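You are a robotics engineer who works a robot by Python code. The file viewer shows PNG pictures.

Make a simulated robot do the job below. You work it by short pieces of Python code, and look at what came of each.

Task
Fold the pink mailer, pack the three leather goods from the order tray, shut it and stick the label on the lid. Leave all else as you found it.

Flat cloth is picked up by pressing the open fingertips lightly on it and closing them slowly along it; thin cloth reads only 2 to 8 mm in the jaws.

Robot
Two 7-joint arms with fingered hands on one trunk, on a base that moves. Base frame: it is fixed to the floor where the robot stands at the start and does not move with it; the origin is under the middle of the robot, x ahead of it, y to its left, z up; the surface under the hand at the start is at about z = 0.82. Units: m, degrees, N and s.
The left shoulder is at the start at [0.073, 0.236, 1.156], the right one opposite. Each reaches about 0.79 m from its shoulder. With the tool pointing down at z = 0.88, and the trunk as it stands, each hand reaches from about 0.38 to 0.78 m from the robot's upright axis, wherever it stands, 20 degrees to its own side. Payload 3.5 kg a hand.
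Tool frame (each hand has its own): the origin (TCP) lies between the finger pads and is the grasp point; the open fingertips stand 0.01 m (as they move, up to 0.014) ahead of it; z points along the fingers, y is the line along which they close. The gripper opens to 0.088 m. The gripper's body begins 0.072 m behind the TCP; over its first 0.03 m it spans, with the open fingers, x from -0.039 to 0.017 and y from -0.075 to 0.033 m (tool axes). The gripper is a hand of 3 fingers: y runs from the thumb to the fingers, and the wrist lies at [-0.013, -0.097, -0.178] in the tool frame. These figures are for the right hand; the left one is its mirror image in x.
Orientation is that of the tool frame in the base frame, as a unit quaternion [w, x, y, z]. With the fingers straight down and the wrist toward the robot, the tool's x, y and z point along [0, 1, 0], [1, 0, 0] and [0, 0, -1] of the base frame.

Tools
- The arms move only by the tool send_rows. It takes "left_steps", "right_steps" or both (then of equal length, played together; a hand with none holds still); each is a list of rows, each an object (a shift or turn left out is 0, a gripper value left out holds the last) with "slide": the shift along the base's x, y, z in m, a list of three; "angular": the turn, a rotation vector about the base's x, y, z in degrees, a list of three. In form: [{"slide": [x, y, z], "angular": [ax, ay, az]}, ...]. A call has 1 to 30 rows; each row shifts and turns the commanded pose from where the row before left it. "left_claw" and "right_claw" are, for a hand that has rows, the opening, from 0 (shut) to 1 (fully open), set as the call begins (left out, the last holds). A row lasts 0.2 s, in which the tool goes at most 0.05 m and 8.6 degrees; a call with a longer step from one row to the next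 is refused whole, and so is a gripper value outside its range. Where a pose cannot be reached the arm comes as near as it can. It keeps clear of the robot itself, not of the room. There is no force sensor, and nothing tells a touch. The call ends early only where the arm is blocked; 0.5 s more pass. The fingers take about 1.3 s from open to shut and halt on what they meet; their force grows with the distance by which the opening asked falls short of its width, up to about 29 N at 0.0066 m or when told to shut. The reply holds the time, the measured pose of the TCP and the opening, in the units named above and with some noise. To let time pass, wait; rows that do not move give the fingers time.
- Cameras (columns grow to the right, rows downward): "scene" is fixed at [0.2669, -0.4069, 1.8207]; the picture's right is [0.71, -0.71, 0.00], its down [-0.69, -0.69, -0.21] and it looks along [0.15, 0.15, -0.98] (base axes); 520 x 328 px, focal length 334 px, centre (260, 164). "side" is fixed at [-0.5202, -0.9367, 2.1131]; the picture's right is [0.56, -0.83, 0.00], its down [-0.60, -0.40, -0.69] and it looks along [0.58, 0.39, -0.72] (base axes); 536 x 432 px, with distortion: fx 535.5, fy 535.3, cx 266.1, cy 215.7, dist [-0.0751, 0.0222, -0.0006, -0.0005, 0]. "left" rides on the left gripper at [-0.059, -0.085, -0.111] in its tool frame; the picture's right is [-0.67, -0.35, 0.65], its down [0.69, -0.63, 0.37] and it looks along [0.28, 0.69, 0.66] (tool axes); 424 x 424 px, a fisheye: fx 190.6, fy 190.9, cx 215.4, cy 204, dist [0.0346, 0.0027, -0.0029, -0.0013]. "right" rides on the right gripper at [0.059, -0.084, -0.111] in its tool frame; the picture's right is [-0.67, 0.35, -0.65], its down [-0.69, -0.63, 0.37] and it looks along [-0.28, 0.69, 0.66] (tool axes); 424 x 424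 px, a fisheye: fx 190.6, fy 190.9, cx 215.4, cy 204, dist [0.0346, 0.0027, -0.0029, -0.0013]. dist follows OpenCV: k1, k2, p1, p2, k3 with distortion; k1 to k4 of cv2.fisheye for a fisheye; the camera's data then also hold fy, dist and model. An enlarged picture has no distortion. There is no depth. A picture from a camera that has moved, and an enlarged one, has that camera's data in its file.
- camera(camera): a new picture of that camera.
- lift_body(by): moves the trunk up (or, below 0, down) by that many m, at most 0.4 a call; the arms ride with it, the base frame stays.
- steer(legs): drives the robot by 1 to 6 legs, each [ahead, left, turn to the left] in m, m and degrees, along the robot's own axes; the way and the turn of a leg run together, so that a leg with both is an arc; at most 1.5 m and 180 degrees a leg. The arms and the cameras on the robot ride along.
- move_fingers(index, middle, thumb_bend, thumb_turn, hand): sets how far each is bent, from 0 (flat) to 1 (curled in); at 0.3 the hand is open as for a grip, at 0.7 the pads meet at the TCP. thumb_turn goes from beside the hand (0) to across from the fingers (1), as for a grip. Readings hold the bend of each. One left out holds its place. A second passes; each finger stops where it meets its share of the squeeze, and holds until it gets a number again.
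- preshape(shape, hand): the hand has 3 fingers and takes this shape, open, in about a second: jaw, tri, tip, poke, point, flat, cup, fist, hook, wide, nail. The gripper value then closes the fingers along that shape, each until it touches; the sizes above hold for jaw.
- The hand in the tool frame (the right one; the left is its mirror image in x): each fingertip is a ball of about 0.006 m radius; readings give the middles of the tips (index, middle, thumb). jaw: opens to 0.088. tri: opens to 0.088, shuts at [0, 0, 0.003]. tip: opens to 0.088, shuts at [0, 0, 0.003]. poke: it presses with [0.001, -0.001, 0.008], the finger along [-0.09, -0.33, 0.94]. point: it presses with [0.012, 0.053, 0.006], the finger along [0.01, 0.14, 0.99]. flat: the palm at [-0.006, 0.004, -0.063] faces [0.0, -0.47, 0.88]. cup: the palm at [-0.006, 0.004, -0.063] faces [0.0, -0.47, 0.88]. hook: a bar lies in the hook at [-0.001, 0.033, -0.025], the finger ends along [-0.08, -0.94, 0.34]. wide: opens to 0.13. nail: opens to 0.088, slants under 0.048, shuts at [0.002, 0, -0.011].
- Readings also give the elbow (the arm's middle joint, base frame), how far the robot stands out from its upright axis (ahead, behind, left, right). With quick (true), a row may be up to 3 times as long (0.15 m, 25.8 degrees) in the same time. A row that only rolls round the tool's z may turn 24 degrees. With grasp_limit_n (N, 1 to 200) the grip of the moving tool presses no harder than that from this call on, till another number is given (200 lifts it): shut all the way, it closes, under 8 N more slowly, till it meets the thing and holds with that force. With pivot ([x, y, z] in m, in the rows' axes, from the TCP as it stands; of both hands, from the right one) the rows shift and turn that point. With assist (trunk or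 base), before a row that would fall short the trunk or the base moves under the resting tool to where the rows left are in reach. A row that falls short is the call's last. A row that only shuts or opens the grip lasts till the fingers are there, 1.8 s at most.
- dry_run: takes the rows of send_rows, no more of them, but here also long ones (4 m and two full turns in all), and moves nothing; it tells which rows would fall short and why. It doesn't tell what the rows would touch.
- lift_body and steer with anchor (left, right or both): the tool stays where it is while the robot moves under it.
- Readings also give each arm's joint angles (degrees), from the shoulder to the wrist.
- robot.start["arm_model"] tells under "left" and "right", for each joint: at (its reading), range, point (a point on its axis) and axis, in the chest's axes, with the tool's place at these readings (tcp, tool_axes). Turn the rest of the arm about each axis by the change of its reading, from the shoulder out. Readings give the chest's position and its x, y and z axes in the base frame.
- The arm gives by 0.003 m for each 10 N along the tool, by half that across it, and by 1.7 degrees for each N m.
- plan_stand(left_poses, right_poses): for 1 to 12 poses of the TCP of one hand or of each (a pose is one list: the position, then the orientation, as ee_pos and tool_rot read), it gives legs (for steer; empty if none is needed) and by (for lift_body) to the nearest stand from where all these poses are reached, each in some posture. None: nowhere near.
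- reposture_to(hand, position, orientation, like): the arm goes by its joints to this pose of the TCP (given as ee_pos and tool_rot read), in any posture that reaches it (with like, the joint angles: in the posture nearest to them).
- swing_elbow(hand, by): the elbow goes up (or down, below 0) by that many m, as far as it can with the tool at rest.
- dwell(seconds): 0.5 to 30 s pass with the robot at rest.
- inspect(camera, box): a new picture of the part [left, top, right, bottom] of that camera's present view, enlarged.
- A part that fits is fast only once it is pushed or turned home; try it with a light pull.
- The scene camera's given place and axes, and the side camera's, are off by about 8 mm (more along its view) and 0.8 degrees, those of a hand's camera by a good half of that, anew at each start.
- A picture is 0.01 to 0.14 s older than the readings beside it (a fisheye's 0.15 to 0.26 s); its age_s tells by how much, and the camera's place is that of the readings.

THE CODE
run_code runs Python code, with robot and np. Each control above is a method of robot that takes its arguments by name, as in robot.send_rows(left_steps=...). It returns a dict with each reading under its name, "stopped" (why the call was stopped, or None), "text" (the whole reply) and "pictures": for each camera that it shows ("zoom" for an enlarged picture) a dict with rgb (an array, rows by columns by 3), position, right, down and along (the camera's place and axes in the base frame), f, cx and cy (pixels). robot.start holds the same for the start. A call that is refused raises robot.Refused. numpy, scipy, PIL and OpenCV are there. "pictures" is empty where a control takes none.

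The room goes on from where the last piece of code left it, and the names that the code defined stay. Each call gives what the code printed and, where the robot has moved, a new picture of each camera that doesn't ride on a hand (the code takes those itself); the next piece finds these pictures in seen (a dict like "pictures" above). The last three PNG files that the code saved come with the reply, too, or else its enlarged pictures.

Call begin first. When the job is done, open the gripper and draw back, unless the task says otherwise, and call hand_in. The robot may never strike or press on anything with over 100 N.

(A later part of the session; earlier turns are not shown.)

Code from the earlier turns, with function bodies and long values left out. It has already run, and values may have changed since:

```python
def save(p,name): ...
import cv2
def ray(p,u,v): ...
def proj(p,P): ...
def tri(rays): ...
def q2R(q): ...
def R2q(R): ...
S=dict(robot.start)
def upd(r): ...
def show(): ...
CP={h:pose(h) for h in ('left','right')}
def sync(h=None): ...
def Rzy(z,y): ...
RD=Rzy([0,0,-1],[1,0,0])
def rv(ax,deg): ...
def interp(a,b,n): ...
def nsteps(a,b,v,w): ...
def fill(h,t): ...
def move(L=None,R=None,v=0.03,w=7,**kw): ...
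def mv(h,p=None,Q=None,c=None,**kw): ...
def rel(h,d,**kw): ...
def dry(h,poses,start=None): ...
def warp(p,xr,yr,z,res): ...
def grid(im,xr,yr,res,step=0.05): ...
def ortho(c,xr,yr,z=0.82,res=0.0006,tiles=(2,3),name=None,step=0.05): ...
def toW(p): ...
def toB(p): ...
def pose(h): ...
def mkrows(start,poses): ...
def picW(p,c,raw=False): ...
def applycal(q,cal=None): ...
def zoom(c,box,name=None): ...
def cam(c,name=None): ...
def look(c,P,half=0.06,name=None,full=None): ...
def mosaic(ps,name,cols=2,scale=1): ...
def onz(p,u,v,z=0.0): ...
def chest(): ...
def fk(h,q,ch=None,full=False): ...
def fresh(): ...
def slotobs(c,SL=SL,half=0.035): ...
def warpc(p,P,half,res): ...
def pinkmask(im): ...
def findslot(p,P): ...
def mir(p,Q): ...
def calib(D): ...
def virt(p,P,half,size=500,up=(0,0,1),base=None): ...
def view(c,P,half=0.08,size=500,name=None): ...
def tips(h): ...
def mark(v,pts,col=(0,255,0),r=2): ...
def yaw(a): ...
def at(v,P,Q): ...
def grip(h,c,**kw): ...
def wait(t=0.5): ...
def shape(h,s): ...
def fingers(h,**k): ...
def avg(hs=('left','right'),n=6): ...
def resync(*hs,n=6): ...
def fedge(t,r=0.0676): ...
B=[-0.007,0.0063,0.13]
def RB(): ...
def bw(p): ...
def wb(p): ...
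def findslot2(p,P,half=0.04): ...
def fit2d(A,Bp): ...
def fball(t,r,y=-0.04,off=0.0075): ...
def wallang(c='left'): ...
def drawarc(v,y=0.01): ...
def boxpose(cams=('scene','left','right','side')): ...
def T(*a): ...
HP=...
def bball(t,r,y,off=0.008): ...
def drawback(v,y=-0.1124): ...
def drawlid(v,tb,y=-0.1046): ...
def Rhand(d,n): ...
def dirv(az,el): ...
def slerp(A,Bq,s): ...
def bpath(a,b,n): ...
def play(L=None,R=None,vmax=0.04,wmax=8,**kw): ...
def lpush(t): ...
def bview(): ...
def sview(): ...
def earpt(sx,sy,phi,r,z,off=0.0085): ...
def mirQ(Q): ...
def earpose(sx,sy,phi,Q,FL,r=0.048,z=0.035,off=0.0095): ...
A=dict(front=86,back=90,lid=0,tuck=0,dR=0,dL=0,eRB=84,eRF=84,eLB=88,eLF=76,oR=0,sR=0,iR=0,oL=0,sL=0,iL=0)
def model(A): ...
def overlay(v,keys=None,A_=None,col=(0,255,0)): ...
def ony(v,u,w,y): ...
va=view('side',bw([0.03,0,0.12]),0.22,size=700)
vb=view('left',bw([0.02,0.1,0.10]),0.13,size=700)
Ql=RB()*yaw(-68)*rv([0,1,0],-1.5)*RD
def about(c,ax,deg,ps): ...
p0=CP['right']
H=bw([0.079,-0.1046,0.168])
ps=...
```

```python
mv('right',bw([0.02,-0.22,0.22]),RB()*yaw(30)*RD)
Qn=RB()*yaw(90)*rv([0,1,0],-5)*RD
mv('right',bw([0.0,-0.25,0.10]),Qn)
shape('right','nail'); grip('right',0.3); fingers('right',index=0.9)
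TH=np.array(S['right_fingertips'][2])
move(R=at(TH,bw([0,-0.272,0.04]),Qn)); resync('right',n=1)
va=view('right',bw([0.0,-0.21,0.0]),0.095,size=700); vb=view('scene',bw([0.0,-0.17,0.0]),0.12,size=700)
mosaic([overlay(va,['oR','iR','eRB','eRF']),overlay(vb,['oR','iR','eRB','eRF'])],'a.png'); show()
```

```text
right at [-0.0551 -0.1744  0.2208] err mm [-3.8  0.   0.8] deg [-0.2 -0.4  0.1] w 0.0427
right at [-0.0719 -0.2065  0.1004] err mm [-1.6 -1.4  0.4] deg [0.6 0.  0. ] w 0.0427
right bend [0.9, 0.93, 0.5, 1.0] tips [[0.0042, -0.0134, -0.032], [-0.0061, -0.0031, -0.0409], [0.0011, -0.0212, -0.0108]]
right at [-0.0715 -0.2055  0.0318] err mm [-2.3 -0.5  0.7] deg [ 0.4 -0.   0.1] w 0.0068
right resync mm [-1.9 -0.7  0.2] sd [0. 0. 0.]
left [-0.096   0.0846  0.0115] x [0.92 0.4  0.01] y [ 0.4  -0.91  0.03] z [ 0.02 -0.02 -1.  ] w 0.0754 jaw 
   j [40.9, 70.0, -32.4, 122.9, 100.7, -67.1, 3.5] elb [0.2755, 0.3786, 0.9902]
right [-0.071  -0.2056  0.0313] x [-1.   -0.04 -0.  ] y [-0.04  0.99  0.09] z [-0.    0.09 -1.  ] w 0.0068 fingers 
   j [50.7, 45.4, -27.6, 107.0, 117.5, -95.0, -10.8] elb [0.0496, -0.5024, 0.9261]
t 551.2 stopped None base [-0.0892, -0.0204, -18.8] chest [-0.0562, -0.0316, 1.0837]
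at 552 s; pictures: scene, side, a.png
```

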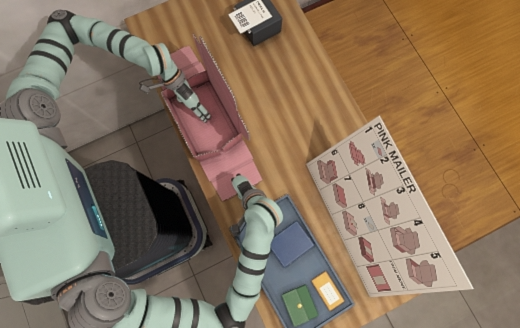

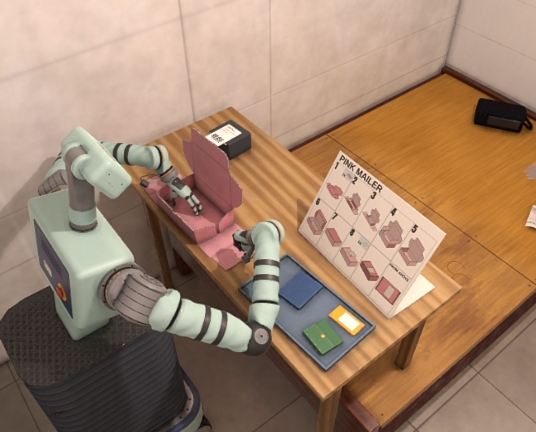

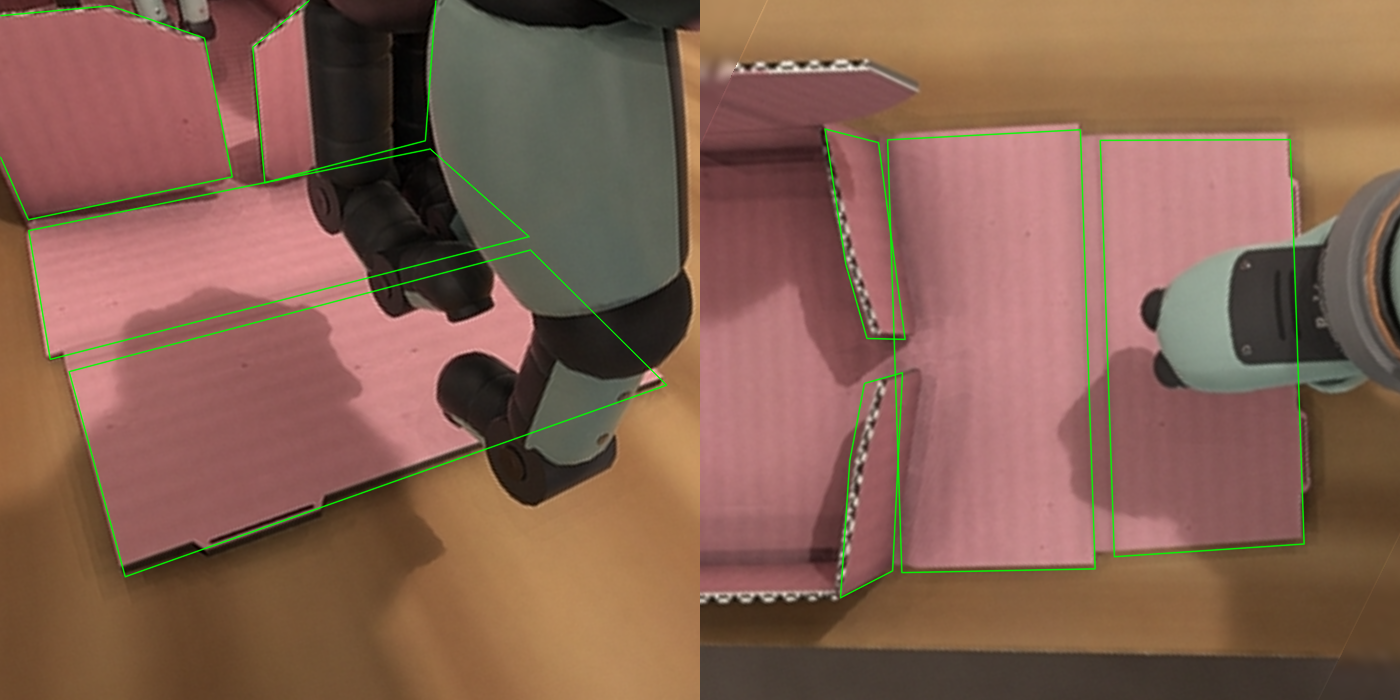

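```python
B[0]+=0.0018;B[1]+=0.0005; A.update(eRB=82,eRF=80)
move(R=at(TH,bw([0,-0.268,0.012]),Qn),v=0.01); move(R=at(TH,bw([0,-0.268,0.005]),Qn),v=0.003); wait(); print(wb(tips('right')[2]))
move(R=at(TH,bw([0,-0.257,0.005]),Qn),v=0.003); wait(); print(wb(tips('right')[2]))
ps=[view('right',bw([-0.005,-0.255,0.005]),0.025)]
play(R=[at(TH,bw([0,y,z]),Qn) for y,z in [(-0.257,0.007),(-0.257,0.009),(-0.2565,0.011),(-0.256,0.014),(-0.255,0.018)]]); wait(); print(wb(tips('right')[2]))
ps+=[view('right',bw([-0.005,-0.255,0.005]),0.025),view('right',bw([-0.04,-0.2,0.005]),0.08)]
mosaic(ps,'a.png',cols=3)
```

```text
right at [-0.0656 -0.2001  0.0039] err mm [1.9 0.4 0.8] deg [-0.2 -0.1 -0.3] w 0.0068
right at [-0.0667 -0.1997 -0.0037] err mm [0.8 0.7 0.2] deg [-0.2  0.  -0.2] w 0.0064
[ 0.0003 -0.2655  0.0058]
right at [-0.0657 -0.1924 -0.0027] err mm [ 2.2 -3.   1.2] deg [-0.3 -0.2 -0.2] w 0.0078
[ 0.0007 -0.2604  0.0066]
right at [-0.0651 -0.1914  0.0082] err mm [ 2.9 -3.9 -0.9] deg [-0.4 -0.  -0.2] w 0.0098
[ 0.0018 -0.2623  0.0163]
at 562 s; pictures: scene, side, a.png
```

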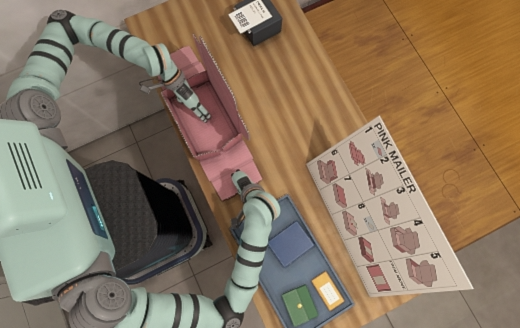

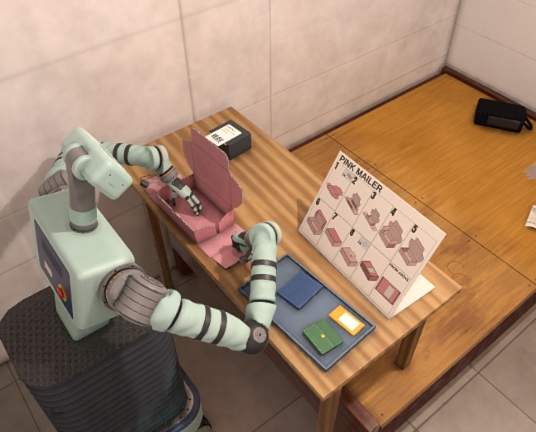

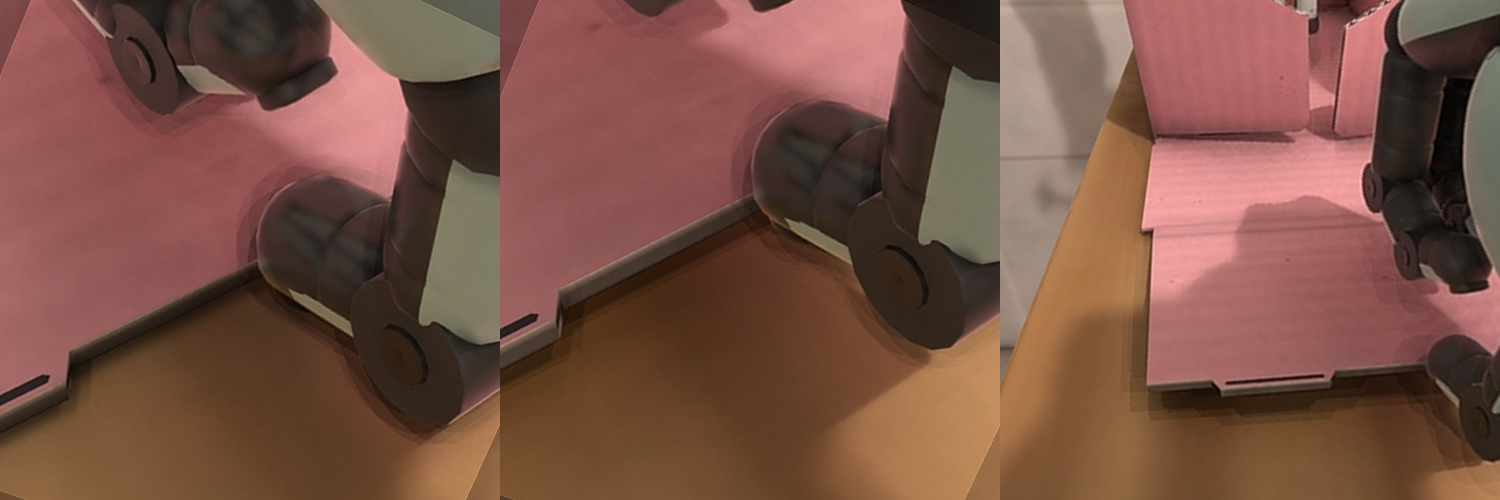

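```python
def sidept(al,be,r=0.0652,off=0.0,sy=-1,x=0.0):
    a=np.radians(al); s=np.radians(al+be/2); g=np.radians(al+be)
    p=0.0684*np.array([np.cos(a),np.sin(a)])+0.0068*np.array([np.cos(s),np.sin(s)])+r*np.array([np.cos(g),np.sin(g)])+off*np.array([np.sin(g),-np.cos(g)])
    return bw([x,sy*(0.115+p[0]),0.0015+p[1]])
def npath(a,b,n): return [at(TH,sidept(0.4*g,0.6*g)+RB().apply([0,-0.003,0.006]),Qn) for g in np.linspace(a,b,n)]
print(wb(sidept(2.4,3.6)))
play(R=npath(9,40,9)); wait(); ps=[view('right',bw([-0.04,-0.19,0.03]),0.08)]; print(wb(tips('right')[2]),wb(sidept(16,24)))
play(R=npath(44,72,7)); wait(); ps+=[view('right',bw([-0.04,-0.17,0.05]),0.08)]
rel('right',[0.002,-0.07,0.0],v=0.01); wait(); ps+=[view('right',bw([-0.04,-0.19,0.03]),0.09)]
mosaic(ps,'a.png',cols=3)
```

```text
[-0.     -0.255   0.0117]
right at [-0.0678 -0.171   0.062 ] err mm [ 0.7  1.2 -0.5] deg [-0.2 -0.  -0.1] w 0.0067
[ 0.0001 -0.2376  0.0722] [-0.     -0.2367  0.0655]
right at [-0.0684 -0.1354  0.0973] err mm [ 1.4 -0.5 -1.5] deg [-0.2 -0.  -0.1] w 0.0067
right at [-0.0665 -0.2045  0.0977] err mm [ 1.2  0.4 -1.1] deg [-0.2 -0.  -0.1] w 0.0067
at 574 s; pictures: scene, side, a.png
```

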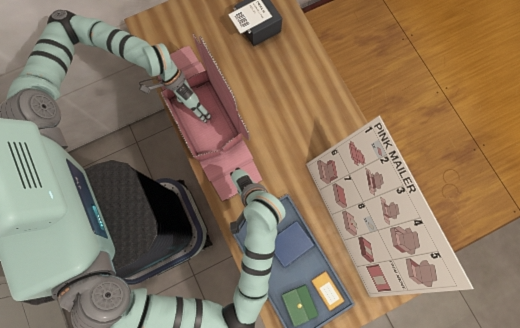

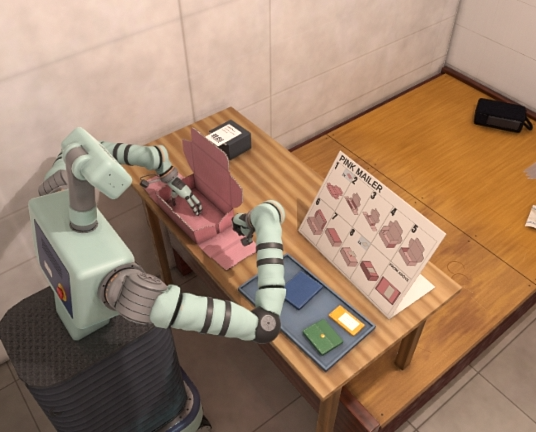

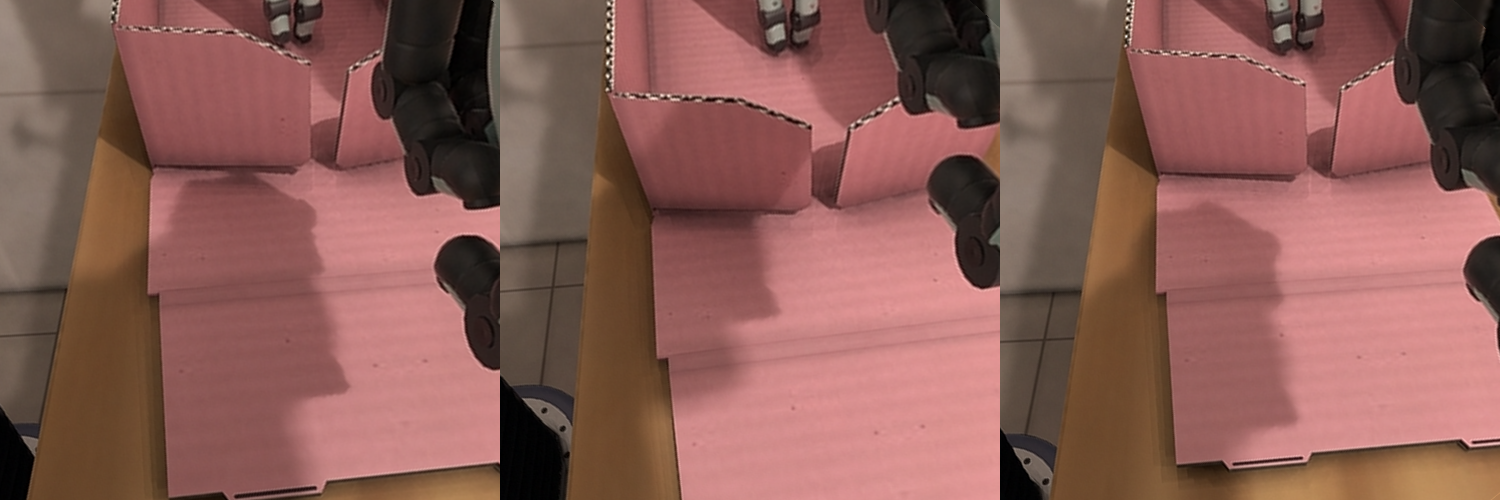

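```python
move(R=at(TH,bw([0,-0.275,0.02]),Qn),v=0.02); wait()
va=view('right',bw([-0.04,-0.25,0.0]),0.04); vb=view('left',bw([-0.03,-0.22,0.0]),0.06); vc=view('side',bw([-0.04,-0.25,0.0]),0.04)
mosaic([overlay(va,['oR','iR']),overlay(vb,['oR','iR']),overlay(vc,['oR','iR'])],'a.png',cols=3)
```

```text
right at [-0.066  -0.208   0.0092] err mm [ 1.3 -0.6 -1.9] deg [-0.1  0.  -0.2] w 0.0067
at 579 s; pictures: scene, side, a.png
```

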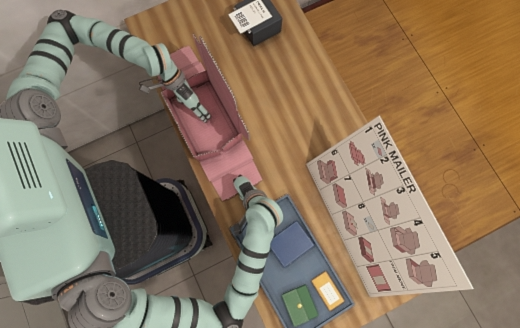

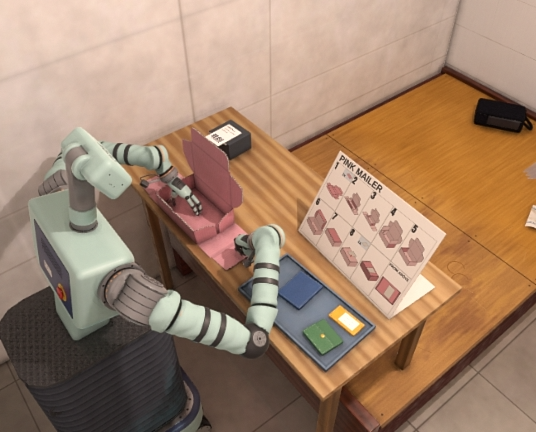

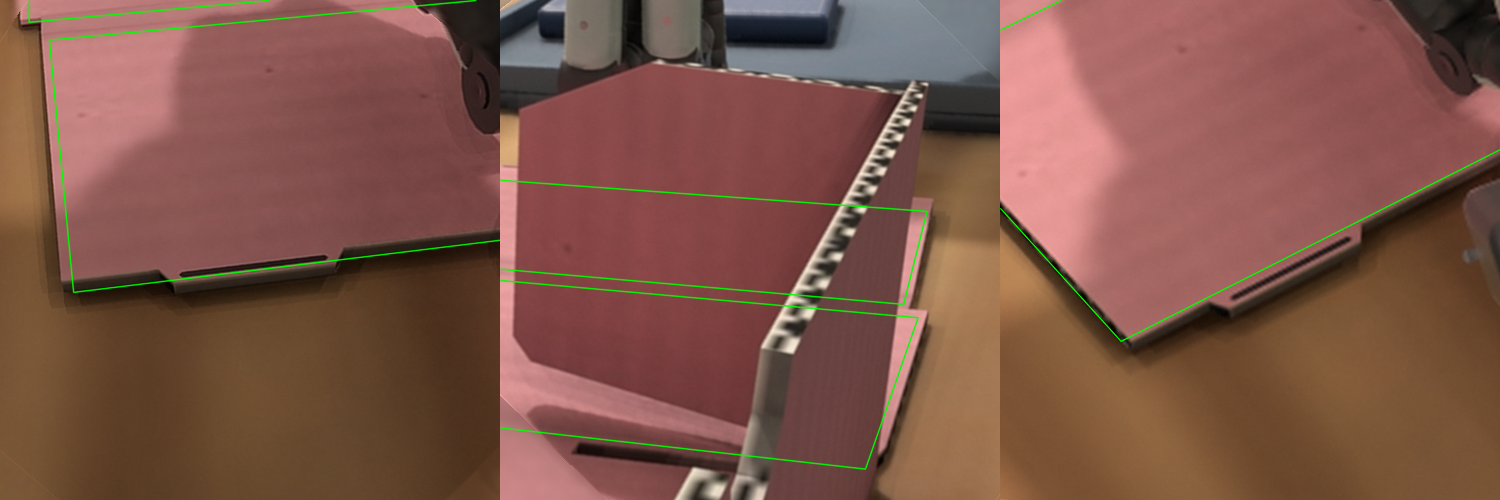

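```python
B[0]-=0.001
move(R=at(TH,bw([0,-0.268,0.012]),Qn),v=0.01,quiet=True); move(R=at(TH,bw([0,-0.268,0.005]),Qn),v=0.003,quiet=True)
move(R=at(TH,bw([0,-0.257,0.005]),Qn),v=0.003)
play(R=[at(TH,bw([0,y,z]),Qn) for y,z in [(-0.257,0.007),(-0.257,0.009),(-0.2568,0.011),(-0.2565,0.014),(-0.256,0.017)]])
def npath(a,b,n,sy=-1,Q=None,T=None): return [at(TH if T is None else T,sidept(0,g,r=0.0652-0.004,sy=sy)+RB().apply([0,sy*0.0045,0.006]),Q or Qn) for g in np.linspace(a,b,n)]
play(R=npath(12,40,8)); wait(); ps=[view('right',bw([-0.04,-0.21,0.03]),0.07)]; print(wb(tips('right')[2]),wb(sidept(0,40)))
mosaic(ps,'a.png',cols=3)
```

```text
right at [-0.0667 -0.1921 -0.0025] err mm [ 2.2 -2.7  1.4] deg [-0.2 -0.1 -0.3] w 0.0079
right at [-0.0669 -0.1912  0.0077] err mm [ 2.  -2.8 -0.4] deg [-0.1 -0.1 -0.2] w 0.0085
right at [-0.0688 -0.1761  0.04  ] err mm [ 0.7 -2.5 -0.3] deg [-0.2 -0.1 -0.2] w 0.0077
[ 0.0007 -0.2442  0.0494] [ 0.     -0.2397  0.0457]
at 588 s; pictures: scene, side, a.png
```

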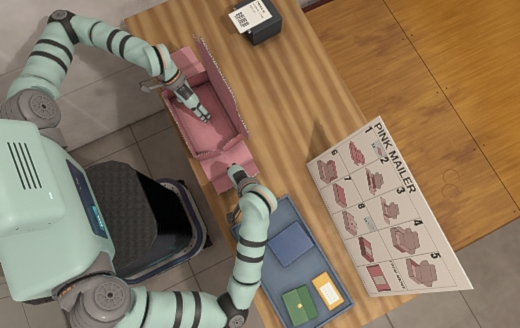

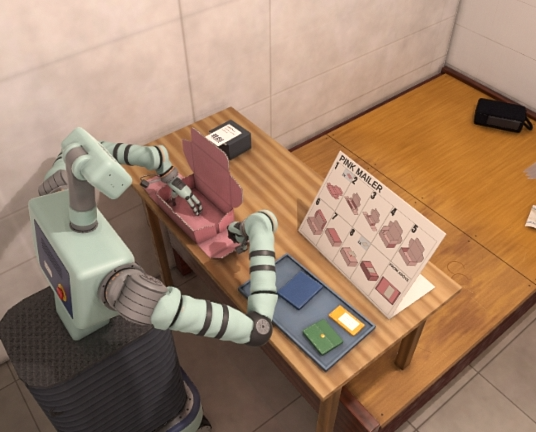

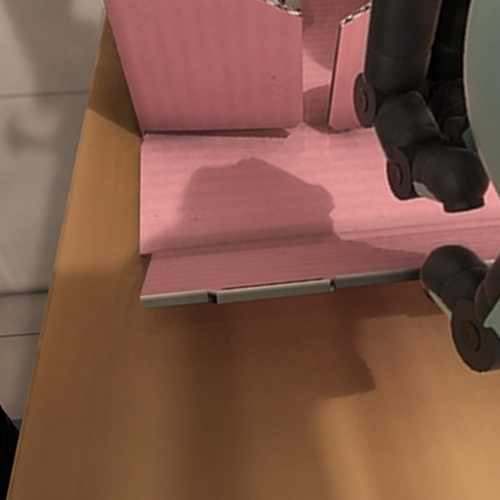

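```python
play(R=npath(45,85,9)); wait(); ps=[view('right',bw([-0.04,-0.19,0.03]),0.08)]
rel('right',[0.002,-0.07,0.008],v=0.01); wait()
A.update(oR=0,sR=25,iR=25)
ps+=[overlay(view('right',bw([-0.04,-0.19,0.03]),0.09),['oR','iR']),overlay(view('side',bw([-0.04,-0.19,0.03]),0.09),['oR','iR'])]
mosaic(ps,'a.png',cols=3)
```

```text
right at [-0.0692 -0.1299  0.0653] err mm [1.7 0.8 1.2] deg [-0.2  0.  -0.2] w 0.0065
right at [-0.0686 -0.2013  0.0713] err mm [ 0.3 -0.6 -0.8] deg [-0.1 -0.1 -0.2] w 0.0064
at 597 s; pictures: scene, side, a.png
```

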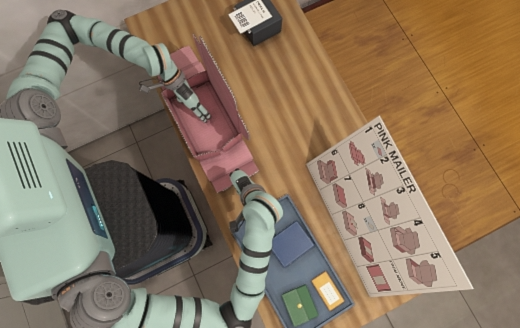

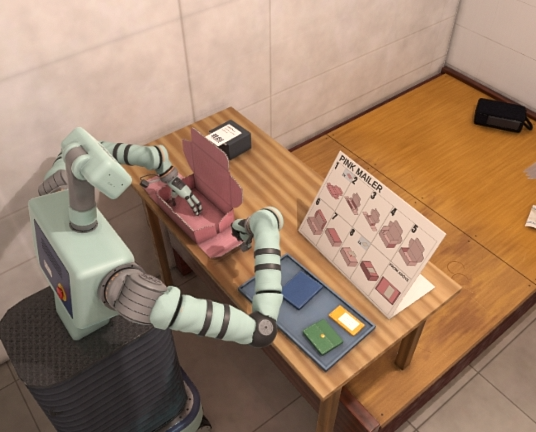

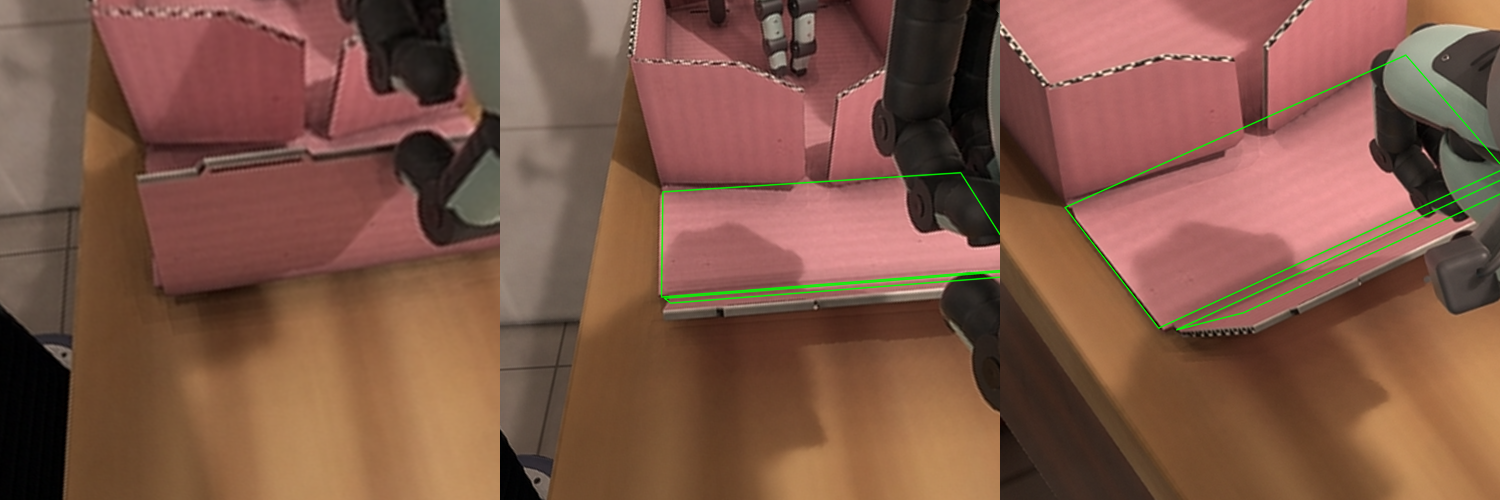

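```python
move(R=at(TH,bw([0,-0.33,0.09]),Qn)); shape('right','flat'); fingers('right',index=0.02,middle=0.06)
FT=np.array(S['right_fingertips'][:2]).mean(0)
Qs=RB()*yaw(90)*rv([0,1,0],-8)*RD
move(R=at(FT,bw([0,-0.275,0.07]),Qs)); move(R=at(FT,bw([0,-0.265,0.022]),Qs),v=0.015)
KEY=np.array([(0,36),(2,58),(20,67),(45,74),(70,84),(90,98),(96,110)],float)
def spath(a,b,n,sy=-1,Q=None,T=None,r=0.04):
    out=[]
    for s in np.linspace(a,b,n):
        al=np.interp(s,range(len(KEY)),KEY[:,0]);be=np.interp(s,range(len(KEY)),KEY[:,1])
        out.append(at(FT if T is None else T,sidept(al,be,r=r,off=0.009,sy=sy),Q or Qs))
    return out
print(dry('right',spath(0,6,13)))
play(R=spath(0,0,1),vmax=0.01); play(R=spath(0.2,3,15)); wait()
A.update(oR=45,sR=37,iR=37)
mosaic([overlay(view('right',bw([-0.03,-0.16,0.05]),0.09),['oR','iR']),overlay(view('side',bw([-0.02,-0.16,0.05]),0.1),['oR','iR']),overlay(view('left',bw([-0.02,-0.14,0.06]),0.1),['oR','iR'])],'a.png',cols=3)
```

```text
right at [-0.0663 -0.2624  0.0814] err mm [0.1 0.  0.3] deg [-0.1 -0.1 -0.1] w 0.0064
right bend [0.02, 0.06, 0.32, 0.0] tips [[0.0087, 0.0792, -0.0194], [-0.0086, 0.0817, -0.0091], [0.0344, 0.0469, -0.0402]]
right at [-0.0659 -0.309   0.044 ] err mm [-0.  -1.9 -0.7] deg [-0.2 -0.  -0.2] w 0.0314
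right at [-0.0662 -0.2983 -0.0044] err mm [ 0.1 -1.1 -1.1] deg [-0.   0.1 -0.2] w 0.0314
every row is in reach
right fingertips at the last pose, as now bent (base frame): [[0.365, -0.088, 0.888], [0.383, -0.09, 0.879], [0.33, -0.114, 0.904]]
right at [-0.0661 -0.2591 -0.0055] err mm [ 1.4  0.6 -0. ] deg [-0.1 -0.1 -0.3] w 0.0314
right at [-0.0698 -0.184   0.0702] err mm [ 0.3  1.  -0.4] deg [-0.   0.  -0.2] w 0.0317
at 612 s; pictures: scene, side, a.png
```

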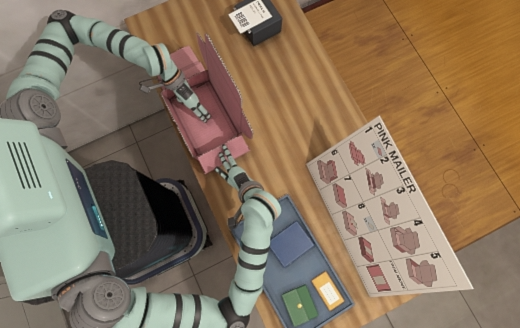

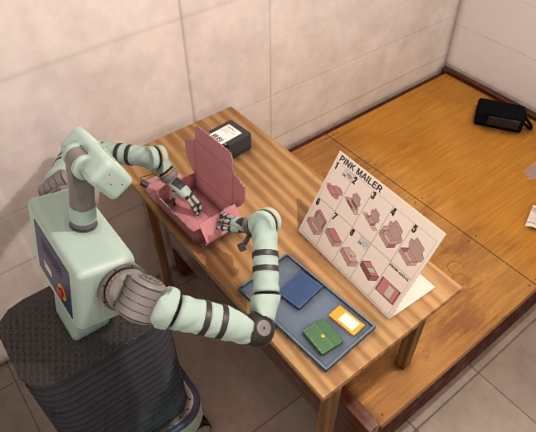

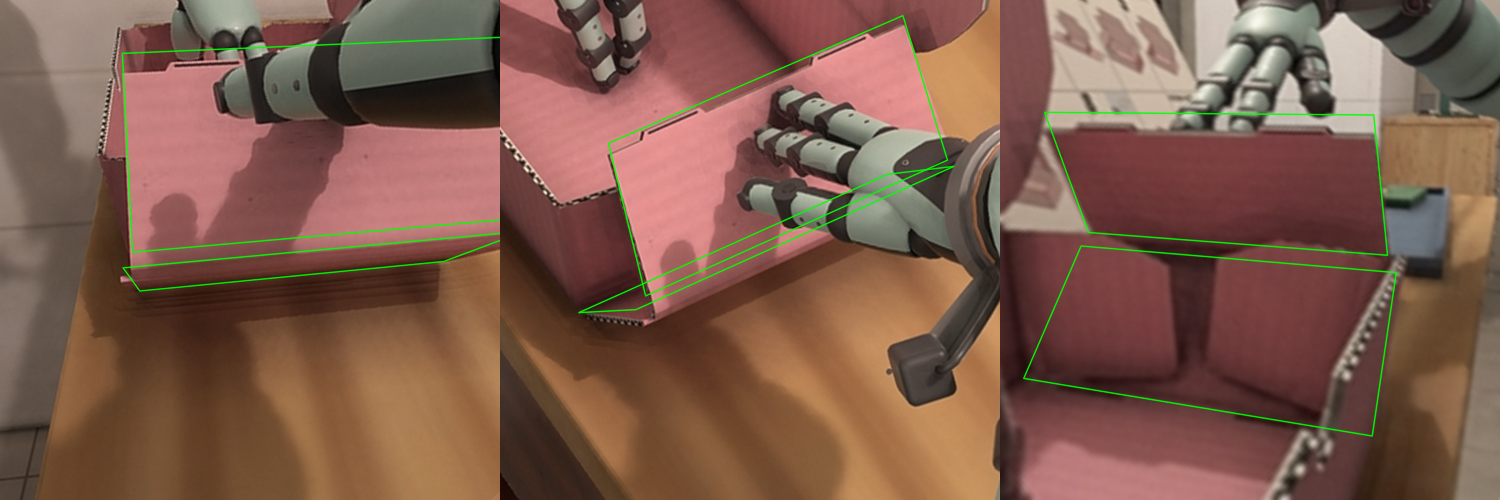

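```python
A.update(oR=38,sR=41,iR=41)
mosaic([overlay(view('scene',bw([0.05,-0.13,0.09]),0.07),['iR','lid','dR']),overlay(view('left',bw([0.06,-0.12,0.09]),0.06),['iR','lid','dR']),overlay(view('side',bw([0.03,-0.0,0.1]),0.22),['base','lid','dR','back','front'])],'a.png',cols=3)
```

```text
at 615 s; pictures: a.png
```

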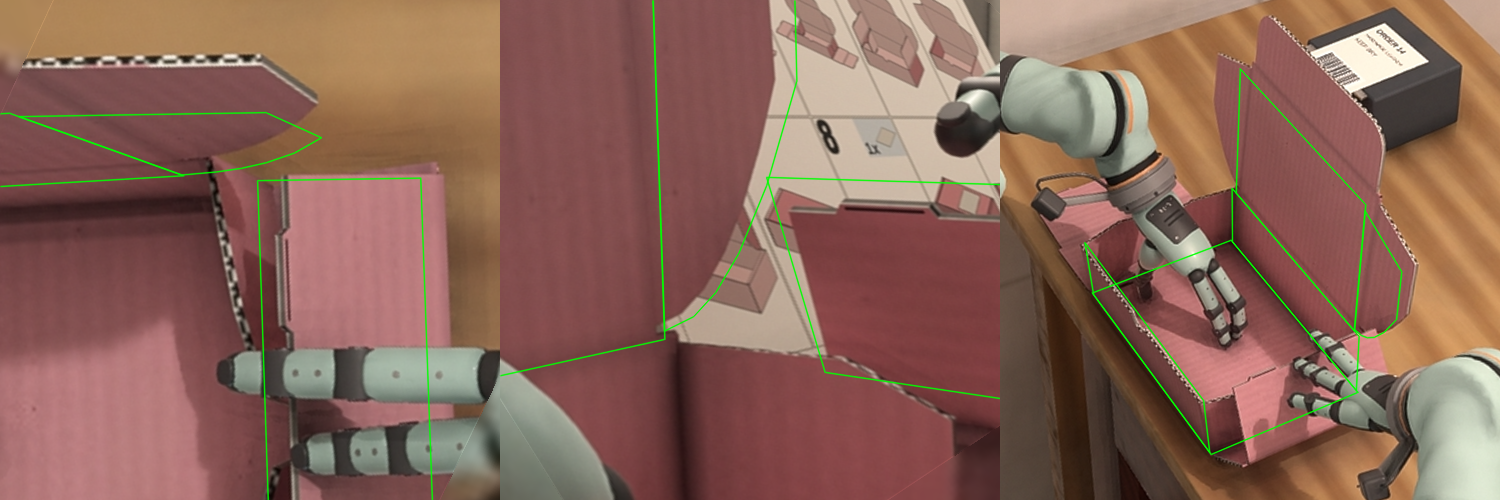

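```python
KEY=np.array([(0,36),(2,58),(20,67),(36,84),(55,90),(75,98),(92,106)],float)
play(R=spath(3.2,6,15,r=0.046)); wait()
A.update(oR=92,sR=53,iR=53)
mosaic([overlay(view('right',bw([-0.03,-0.12,0.05]),0.09),['oR','iR']),overlay(view('side',bw([-0.02,-0.11,0.05]),0.1),['oR','iR','front','back']),overlay(view('left',bw([-0.02,-0.1,0.05]),0.1),['oR','iR','front','back']),overlay(view('scene',bw([-0.0,-0.1,0.05]),0.1),['oR','iR','front','back'])],'a.png',cols=2)
```

```text
right at [-0.073  -0.0921  0.0416] err mm [ 0.2  0.7 -1.2] deg [-0.1  0.  -0.3] w 0.0316
at 623 s; pictures: scene, side, a.png
```

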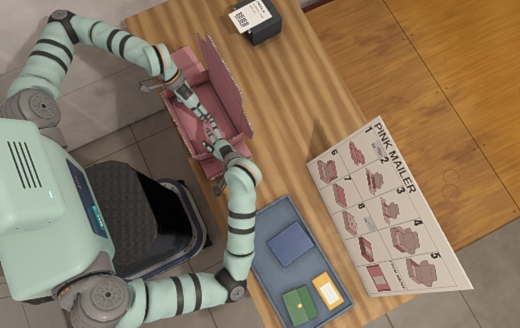

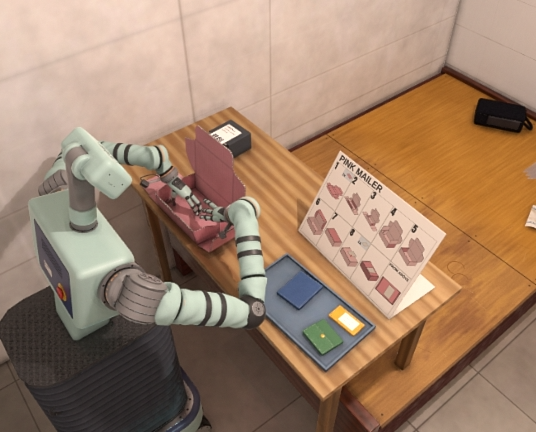

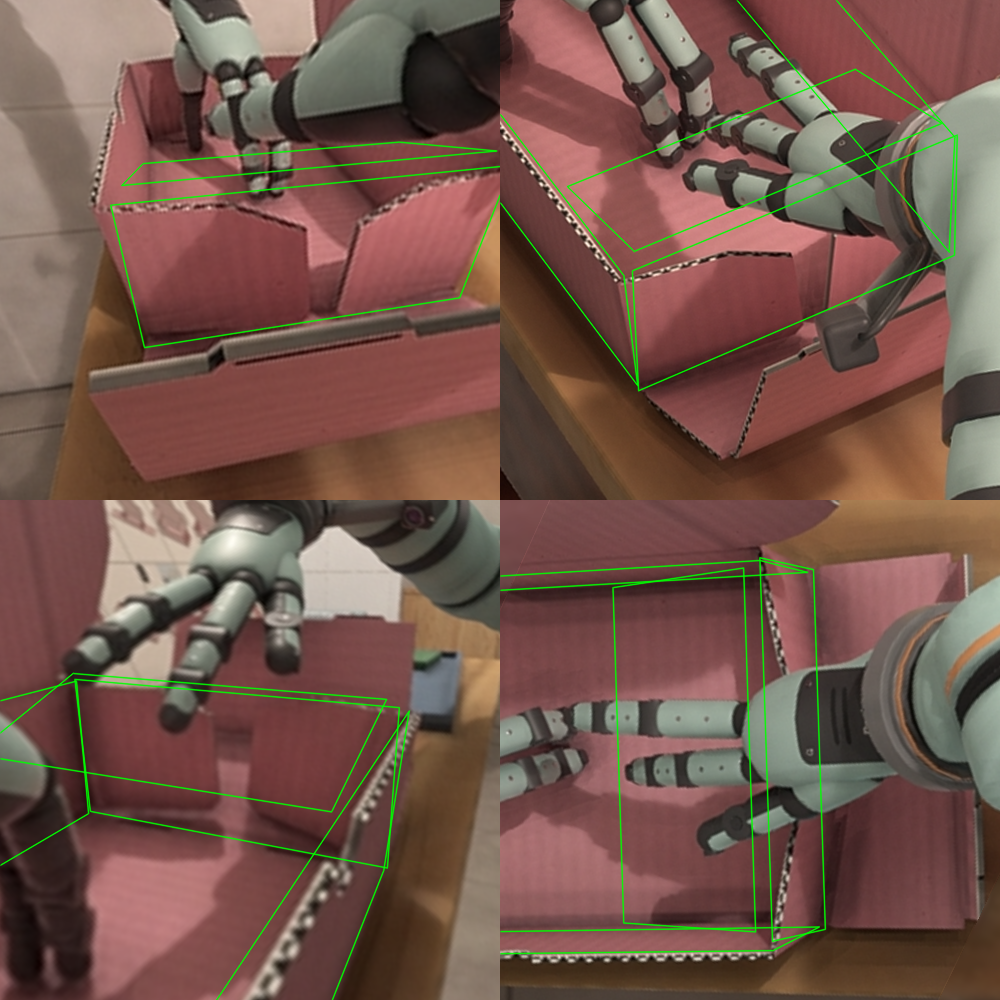

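```python
print(S['right_bend'],S['right_fingertips'],wb(tips('right')))
move(R=at(FT,bw([0,-0.075,0.125]),Qs),v=0.015); move(R=at(FT,bw([0,-0.25,0.125]),Qs),v=0.025); wait()
print(S['right_bend'],S['right_fingertips'])
A.update(oR=20,sR=31,iR=31,back=85,front=86)
mosaic([overlay(view('side',bw([-0.02,-0.13,0.05]),0.1),['oR','iR','front','back','eRB','eRF']),overlay(view('left',bw([-0.0,-0.11,0.04]),0.09),['front','back','eRB','eRF']),overlay(view('scene',bw([-0.0,-0.13,0.05]),0.1),['oR','iR','front','back','eRB','eRF'])],'a.png',cols=3)
```

```text
[0.02, 0.0, 0.32, 0.0] [[0.009, 0.0791, -0.0182], [-0.0131, 0.1006, -0.0345], [0.035, 0.0468, -0.0398]] [[-0.008  -0.0614  0.0704]
 [ 0.0142 -0.0424  0.0895]
 [-0.0342 -0.0962  0.0873]]
right at [-0.0703 -0.1068  0.0993] err mm [ 2.5  0.5 -0.4] deg [-0.1 -0.1 -0.3] w 0.0316
right at [-0.0662 -0.2812  0.0994] err mm [ 0.6  1.  -0.3] deg [ 0.  -0.1 -0.3] w 0.0316
[0.02, 0.0, 0.32, 0.0] [[0.009, 0.0791, -0.0182], [-0.0131, 0.1006, -0.0345], [0.035, 0.0468, -0.0398]]
at 630 s; pictures: scene, side, a.png
```

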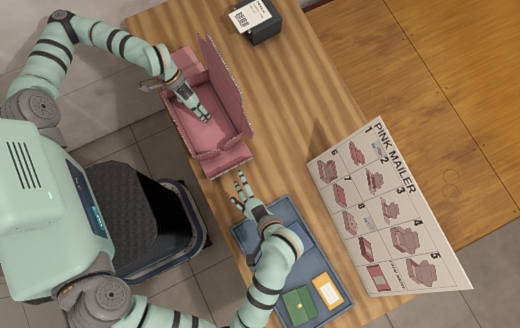

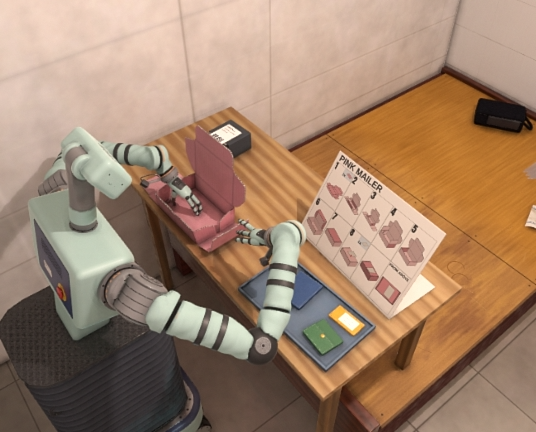

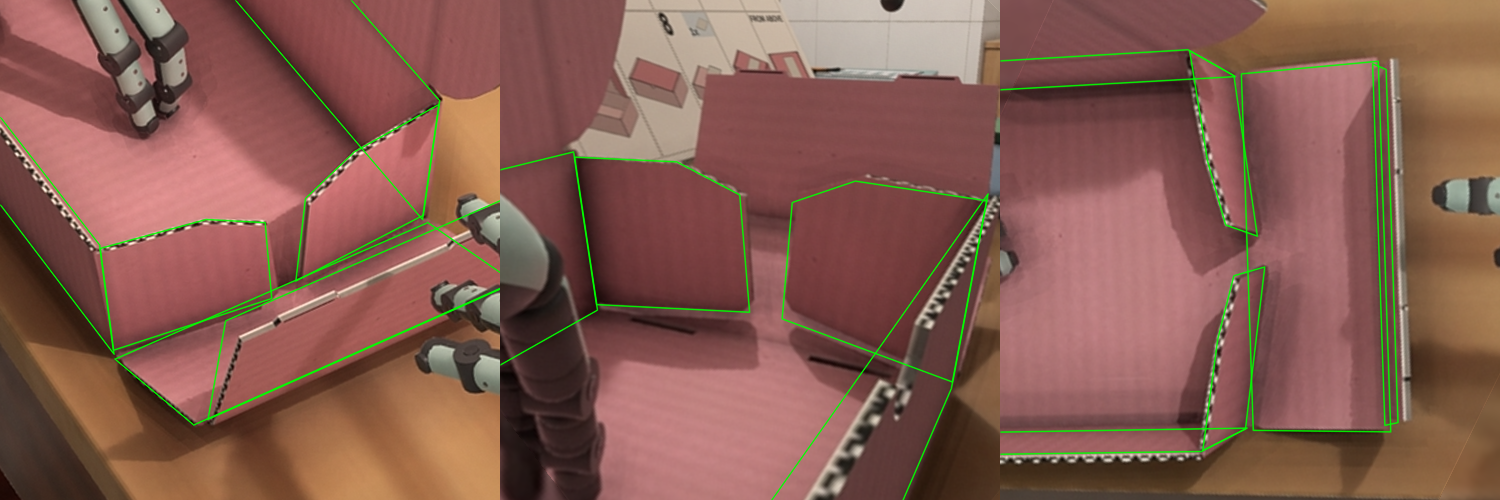

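```python
Qe=RB()*yaw(-4)*RD
mv('right',bw([-0.01,-0.20,0.16]),Qe); shape('right','jaw'); grip('right',0.7); wait(); print(S['right_fingertips'])
mv('right',bw([0.0,-0.145,0.13])); resync('right',n=1); mv('right',bw([0.0,-0.143,0.046]),v=0.015); wait()
ps=[view('side',bw([0,-0.12,0.05]),0.1)]
mv('right',bw([0.0,-0.098,0.046]),v=0.006); wait()
ps+=[view('left',bw([0,-0.1,0.05]),0.09)]
mv('right',bw([0.0,-0.137,0.046]),v=0.01); rel('right',[0,0,0.09],v=0.02); mv('right',bw([-0.02,-0.24,0.16])); wait()
A.update(eRB=90,eRF=90)
ps+=[overlay(view('scene',bw([-0.0,-0.12,0.05]),0.1),['oR','front','back','eRB','eRF']),overlay(view('left',bw([-0.0,-0.11,0.04]),0.09),['front','back','eRB','eRF'])]
mosaic(ps,'a.png')
```

```text
right at [-0.081  -0.1542  0.1599] err mm [ 0.1  0.7 -0.1] deg [-0.1  0.2 -0.2] w 0.0316
[[0.0049, 0.0358, 0.0036], [-0.0085, 0.0372, 0.0024], [-0.0002, -0.0389, 0.0027]]
right at [-0.0745 -0.1003  0.1299] err mm [-1.4 -0.7 -0.1] deg [-0.1  0.2 -0. ] w 0.0633
right resync mm [-1.4 -0.7 -0.1] sd [0. 0. 0.]
right at [-0.0701 -0.0964  0.0454] err mm [ 3.   1.2 -0.6] deg [-0.  0.  0.] w 0.0633
right at [-0.0725 -0.0526  0.0451] err mm [ 2.2  0.  -0.9] deg [-0.  0.  0.] w 0.0643
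right at [-0.0714 -0.0907  0.0464] err mm [1.9 0.9 0.4] deg [ 0.1 -0.2  0.2] w 0.0622
right at [-0.072  -0.0906  0.1351] err mm [ 1.4  1.1 -0.9] deg [-0.1 -0.1 -0.2] w 0.0626
right at [-0.0868 -0.195   0.1592] err mm [ 3.   0.2 -0.8] deg [ 0.2 -0.1  0.2] w 0.0626
at 651 s; pictures: scene, side, a.png
```

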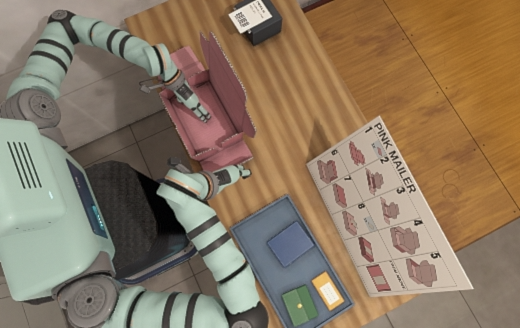

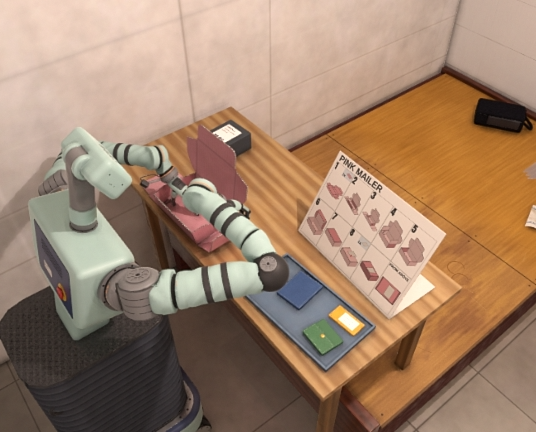

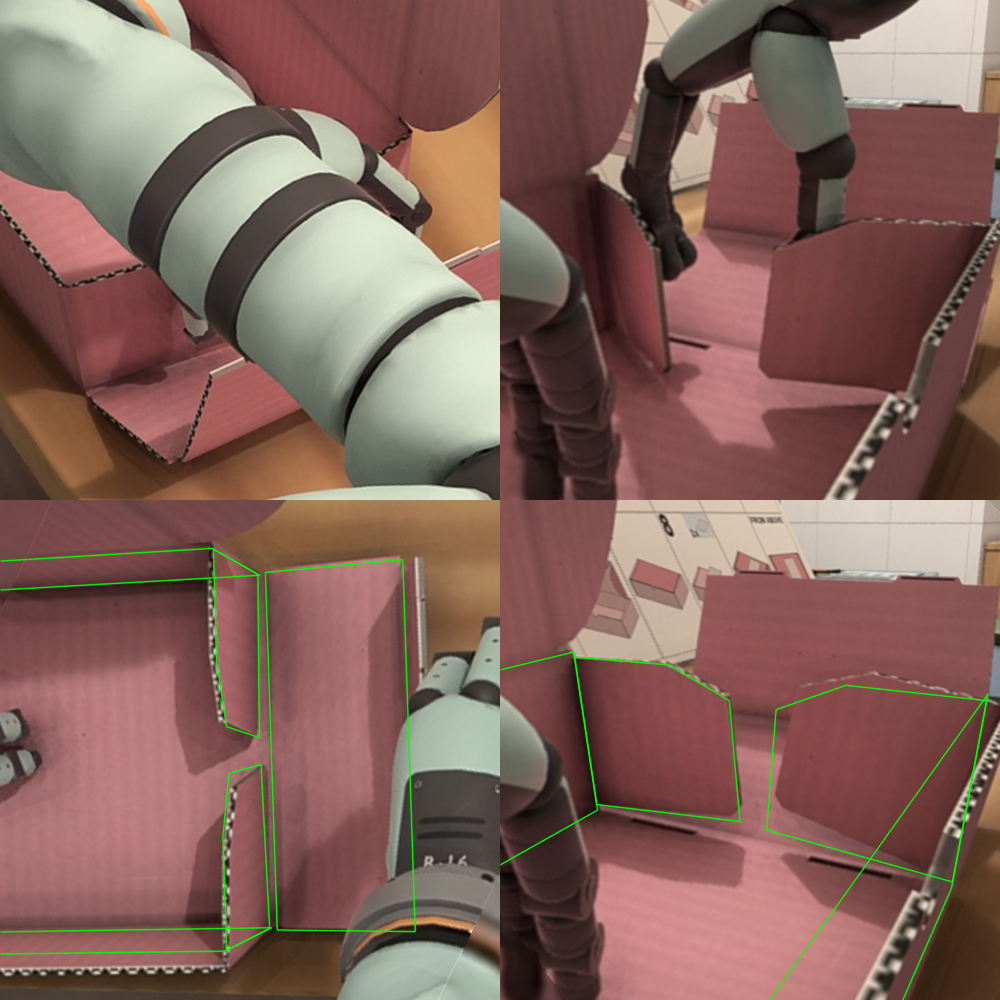

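```python
CP['right']=(CP['right'][0]+[0.002,0.0005,-0.0005],CP['right'][1])
A.update(front=80,back=84,eRB=91,eRF=87)
def Qp(p,sy=-1,yw=90): return RB()*yaw(-sy*yw)*rv([0,1,0],p)*RD
def uz(u,z,sy=-1,x=0.0): return bw([x,sy*(0.115+u),z])
def opt(al,r,off=0.009,sy=-1):
    a=np.radians(al); return uz(r*np.cos(a)+off*np.sin(a),0.0027+r*np.sin(a)-off*np.cos(a),sy)
grip('right',1.0); fingers('right',index=0.15,middle=0.17); TJ=np.array(S['right_fingertips'][2])
p0=at(TJ,uz(0.11,0.13),Qp(-42)); p1=at(TJ,uz(0.10,0.06),Qp(-42)); p2=at(TJ,uz(0.092,0.022),Qp(-42))
def tpath(a,b,n,sy=-1,T=None,yw=90): return [at(TJ if T is None else T,opt(al,np.interp(al,[20,55],[0.071,0.058]),sy=sy),Qp(np.interp(al,[20,90],[-42,-48]),sy,yw)) for al in np.linspace(a,b,n)]
print(dry('right',[p0,p1,p2]+tpath(20,90,8)))
for t in (p2,): print({k:(t[0]+t[1].apply(np.array(v))).round(3) for k,v in HP.items()})
```

```text
right bend [0.14, 0.17, 0.34, 1.0] tips [[0.0067, 0.0677, -0.0074], [-0.009, 0.0684, -0.0014], [0.0003, -0.0505, 0.0012]]
every row is in reach
right fingertips at the last pose, as now bent (base frame): [[0.37, -0.077, 0.974], [0.386, -0.076, 0.971], [0.355, -0.148, 0.881]]
{'cam': array([-0.126, -0.264,  0.083]), 'flange': array([-0.055, -0.246,  0.109]), 'wrist': array([-0.052, -0.315,  0.124]), 'idx': array([-0.083, -0.078,  0.126]), 'th': array([-0.105, -0.116,  0.118])}
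at 660 s; pictures: scene, side
```

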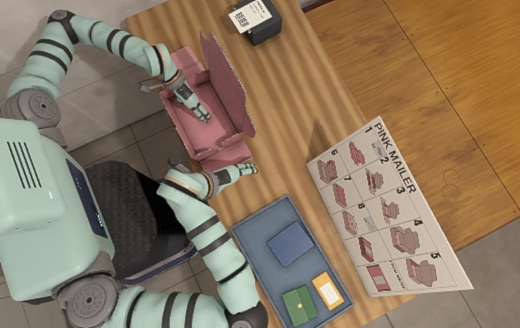

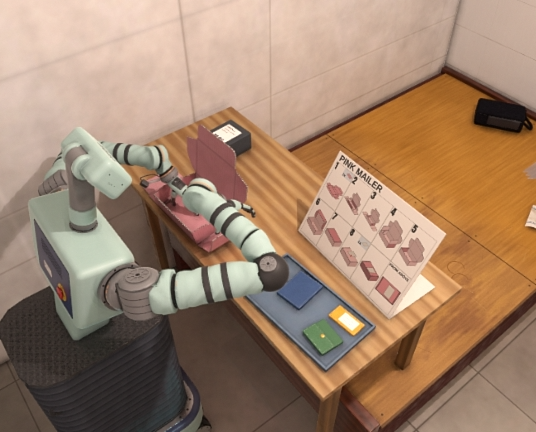

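```python
play(R=[p0],vmax=0.03,wmax=7); play(R=[p1,p2],vmax=0.015); wait()
def sviews(sy=-1,keys=None):
    s='R' if sy<0 else 'L'; k=keys or ['o'+s,'i'+s]; o='left' if sy<0 else 'right'; h='right' if sy<0 else 'left'
    return [overlay(view(h,bw([-0.04,sy*0.13,0.055]),0.08),k),overlay(view(o,bw([-0.0,sy*0.11,0.06]),0.09),k),overlay(view('side',bw([-0.02,sy*0.12,0.06]),0.1),k)]
A.update(oR=20,sR=30,iR=30); ps=sviews()
play(R=tpath(20,55,10)); wait(); A.update(oR=55); ps+=sviews(); mosaic(ps,'a.png',cols=3); print(S['right_fingertips'])
```

```text
right at [-0.0719 -0.143   0.1643] err mm [-0.6 -0.1 -0.4] deg [ 0.5 -0.   0. ] w 0.1034
right at [-0.0718 -0.1233  0.0557] err mm [ 0.2  1.5 -1. ] deg [ 0.2 -0.1 -0.1] w 0.1034
right at [-0.0721 -0.0755  0.0811] err mm [ 1.5 -0.1 -0.5] deg [-0.1  0.   0.1] w 0.1051
[[0.0067, 0.0677, -0.0074], [-0.009, 0.0684, -0.0014], [0.0003, -0.0533, -0.0005]]
at 673 s; pictures: scene, side, a.png
```

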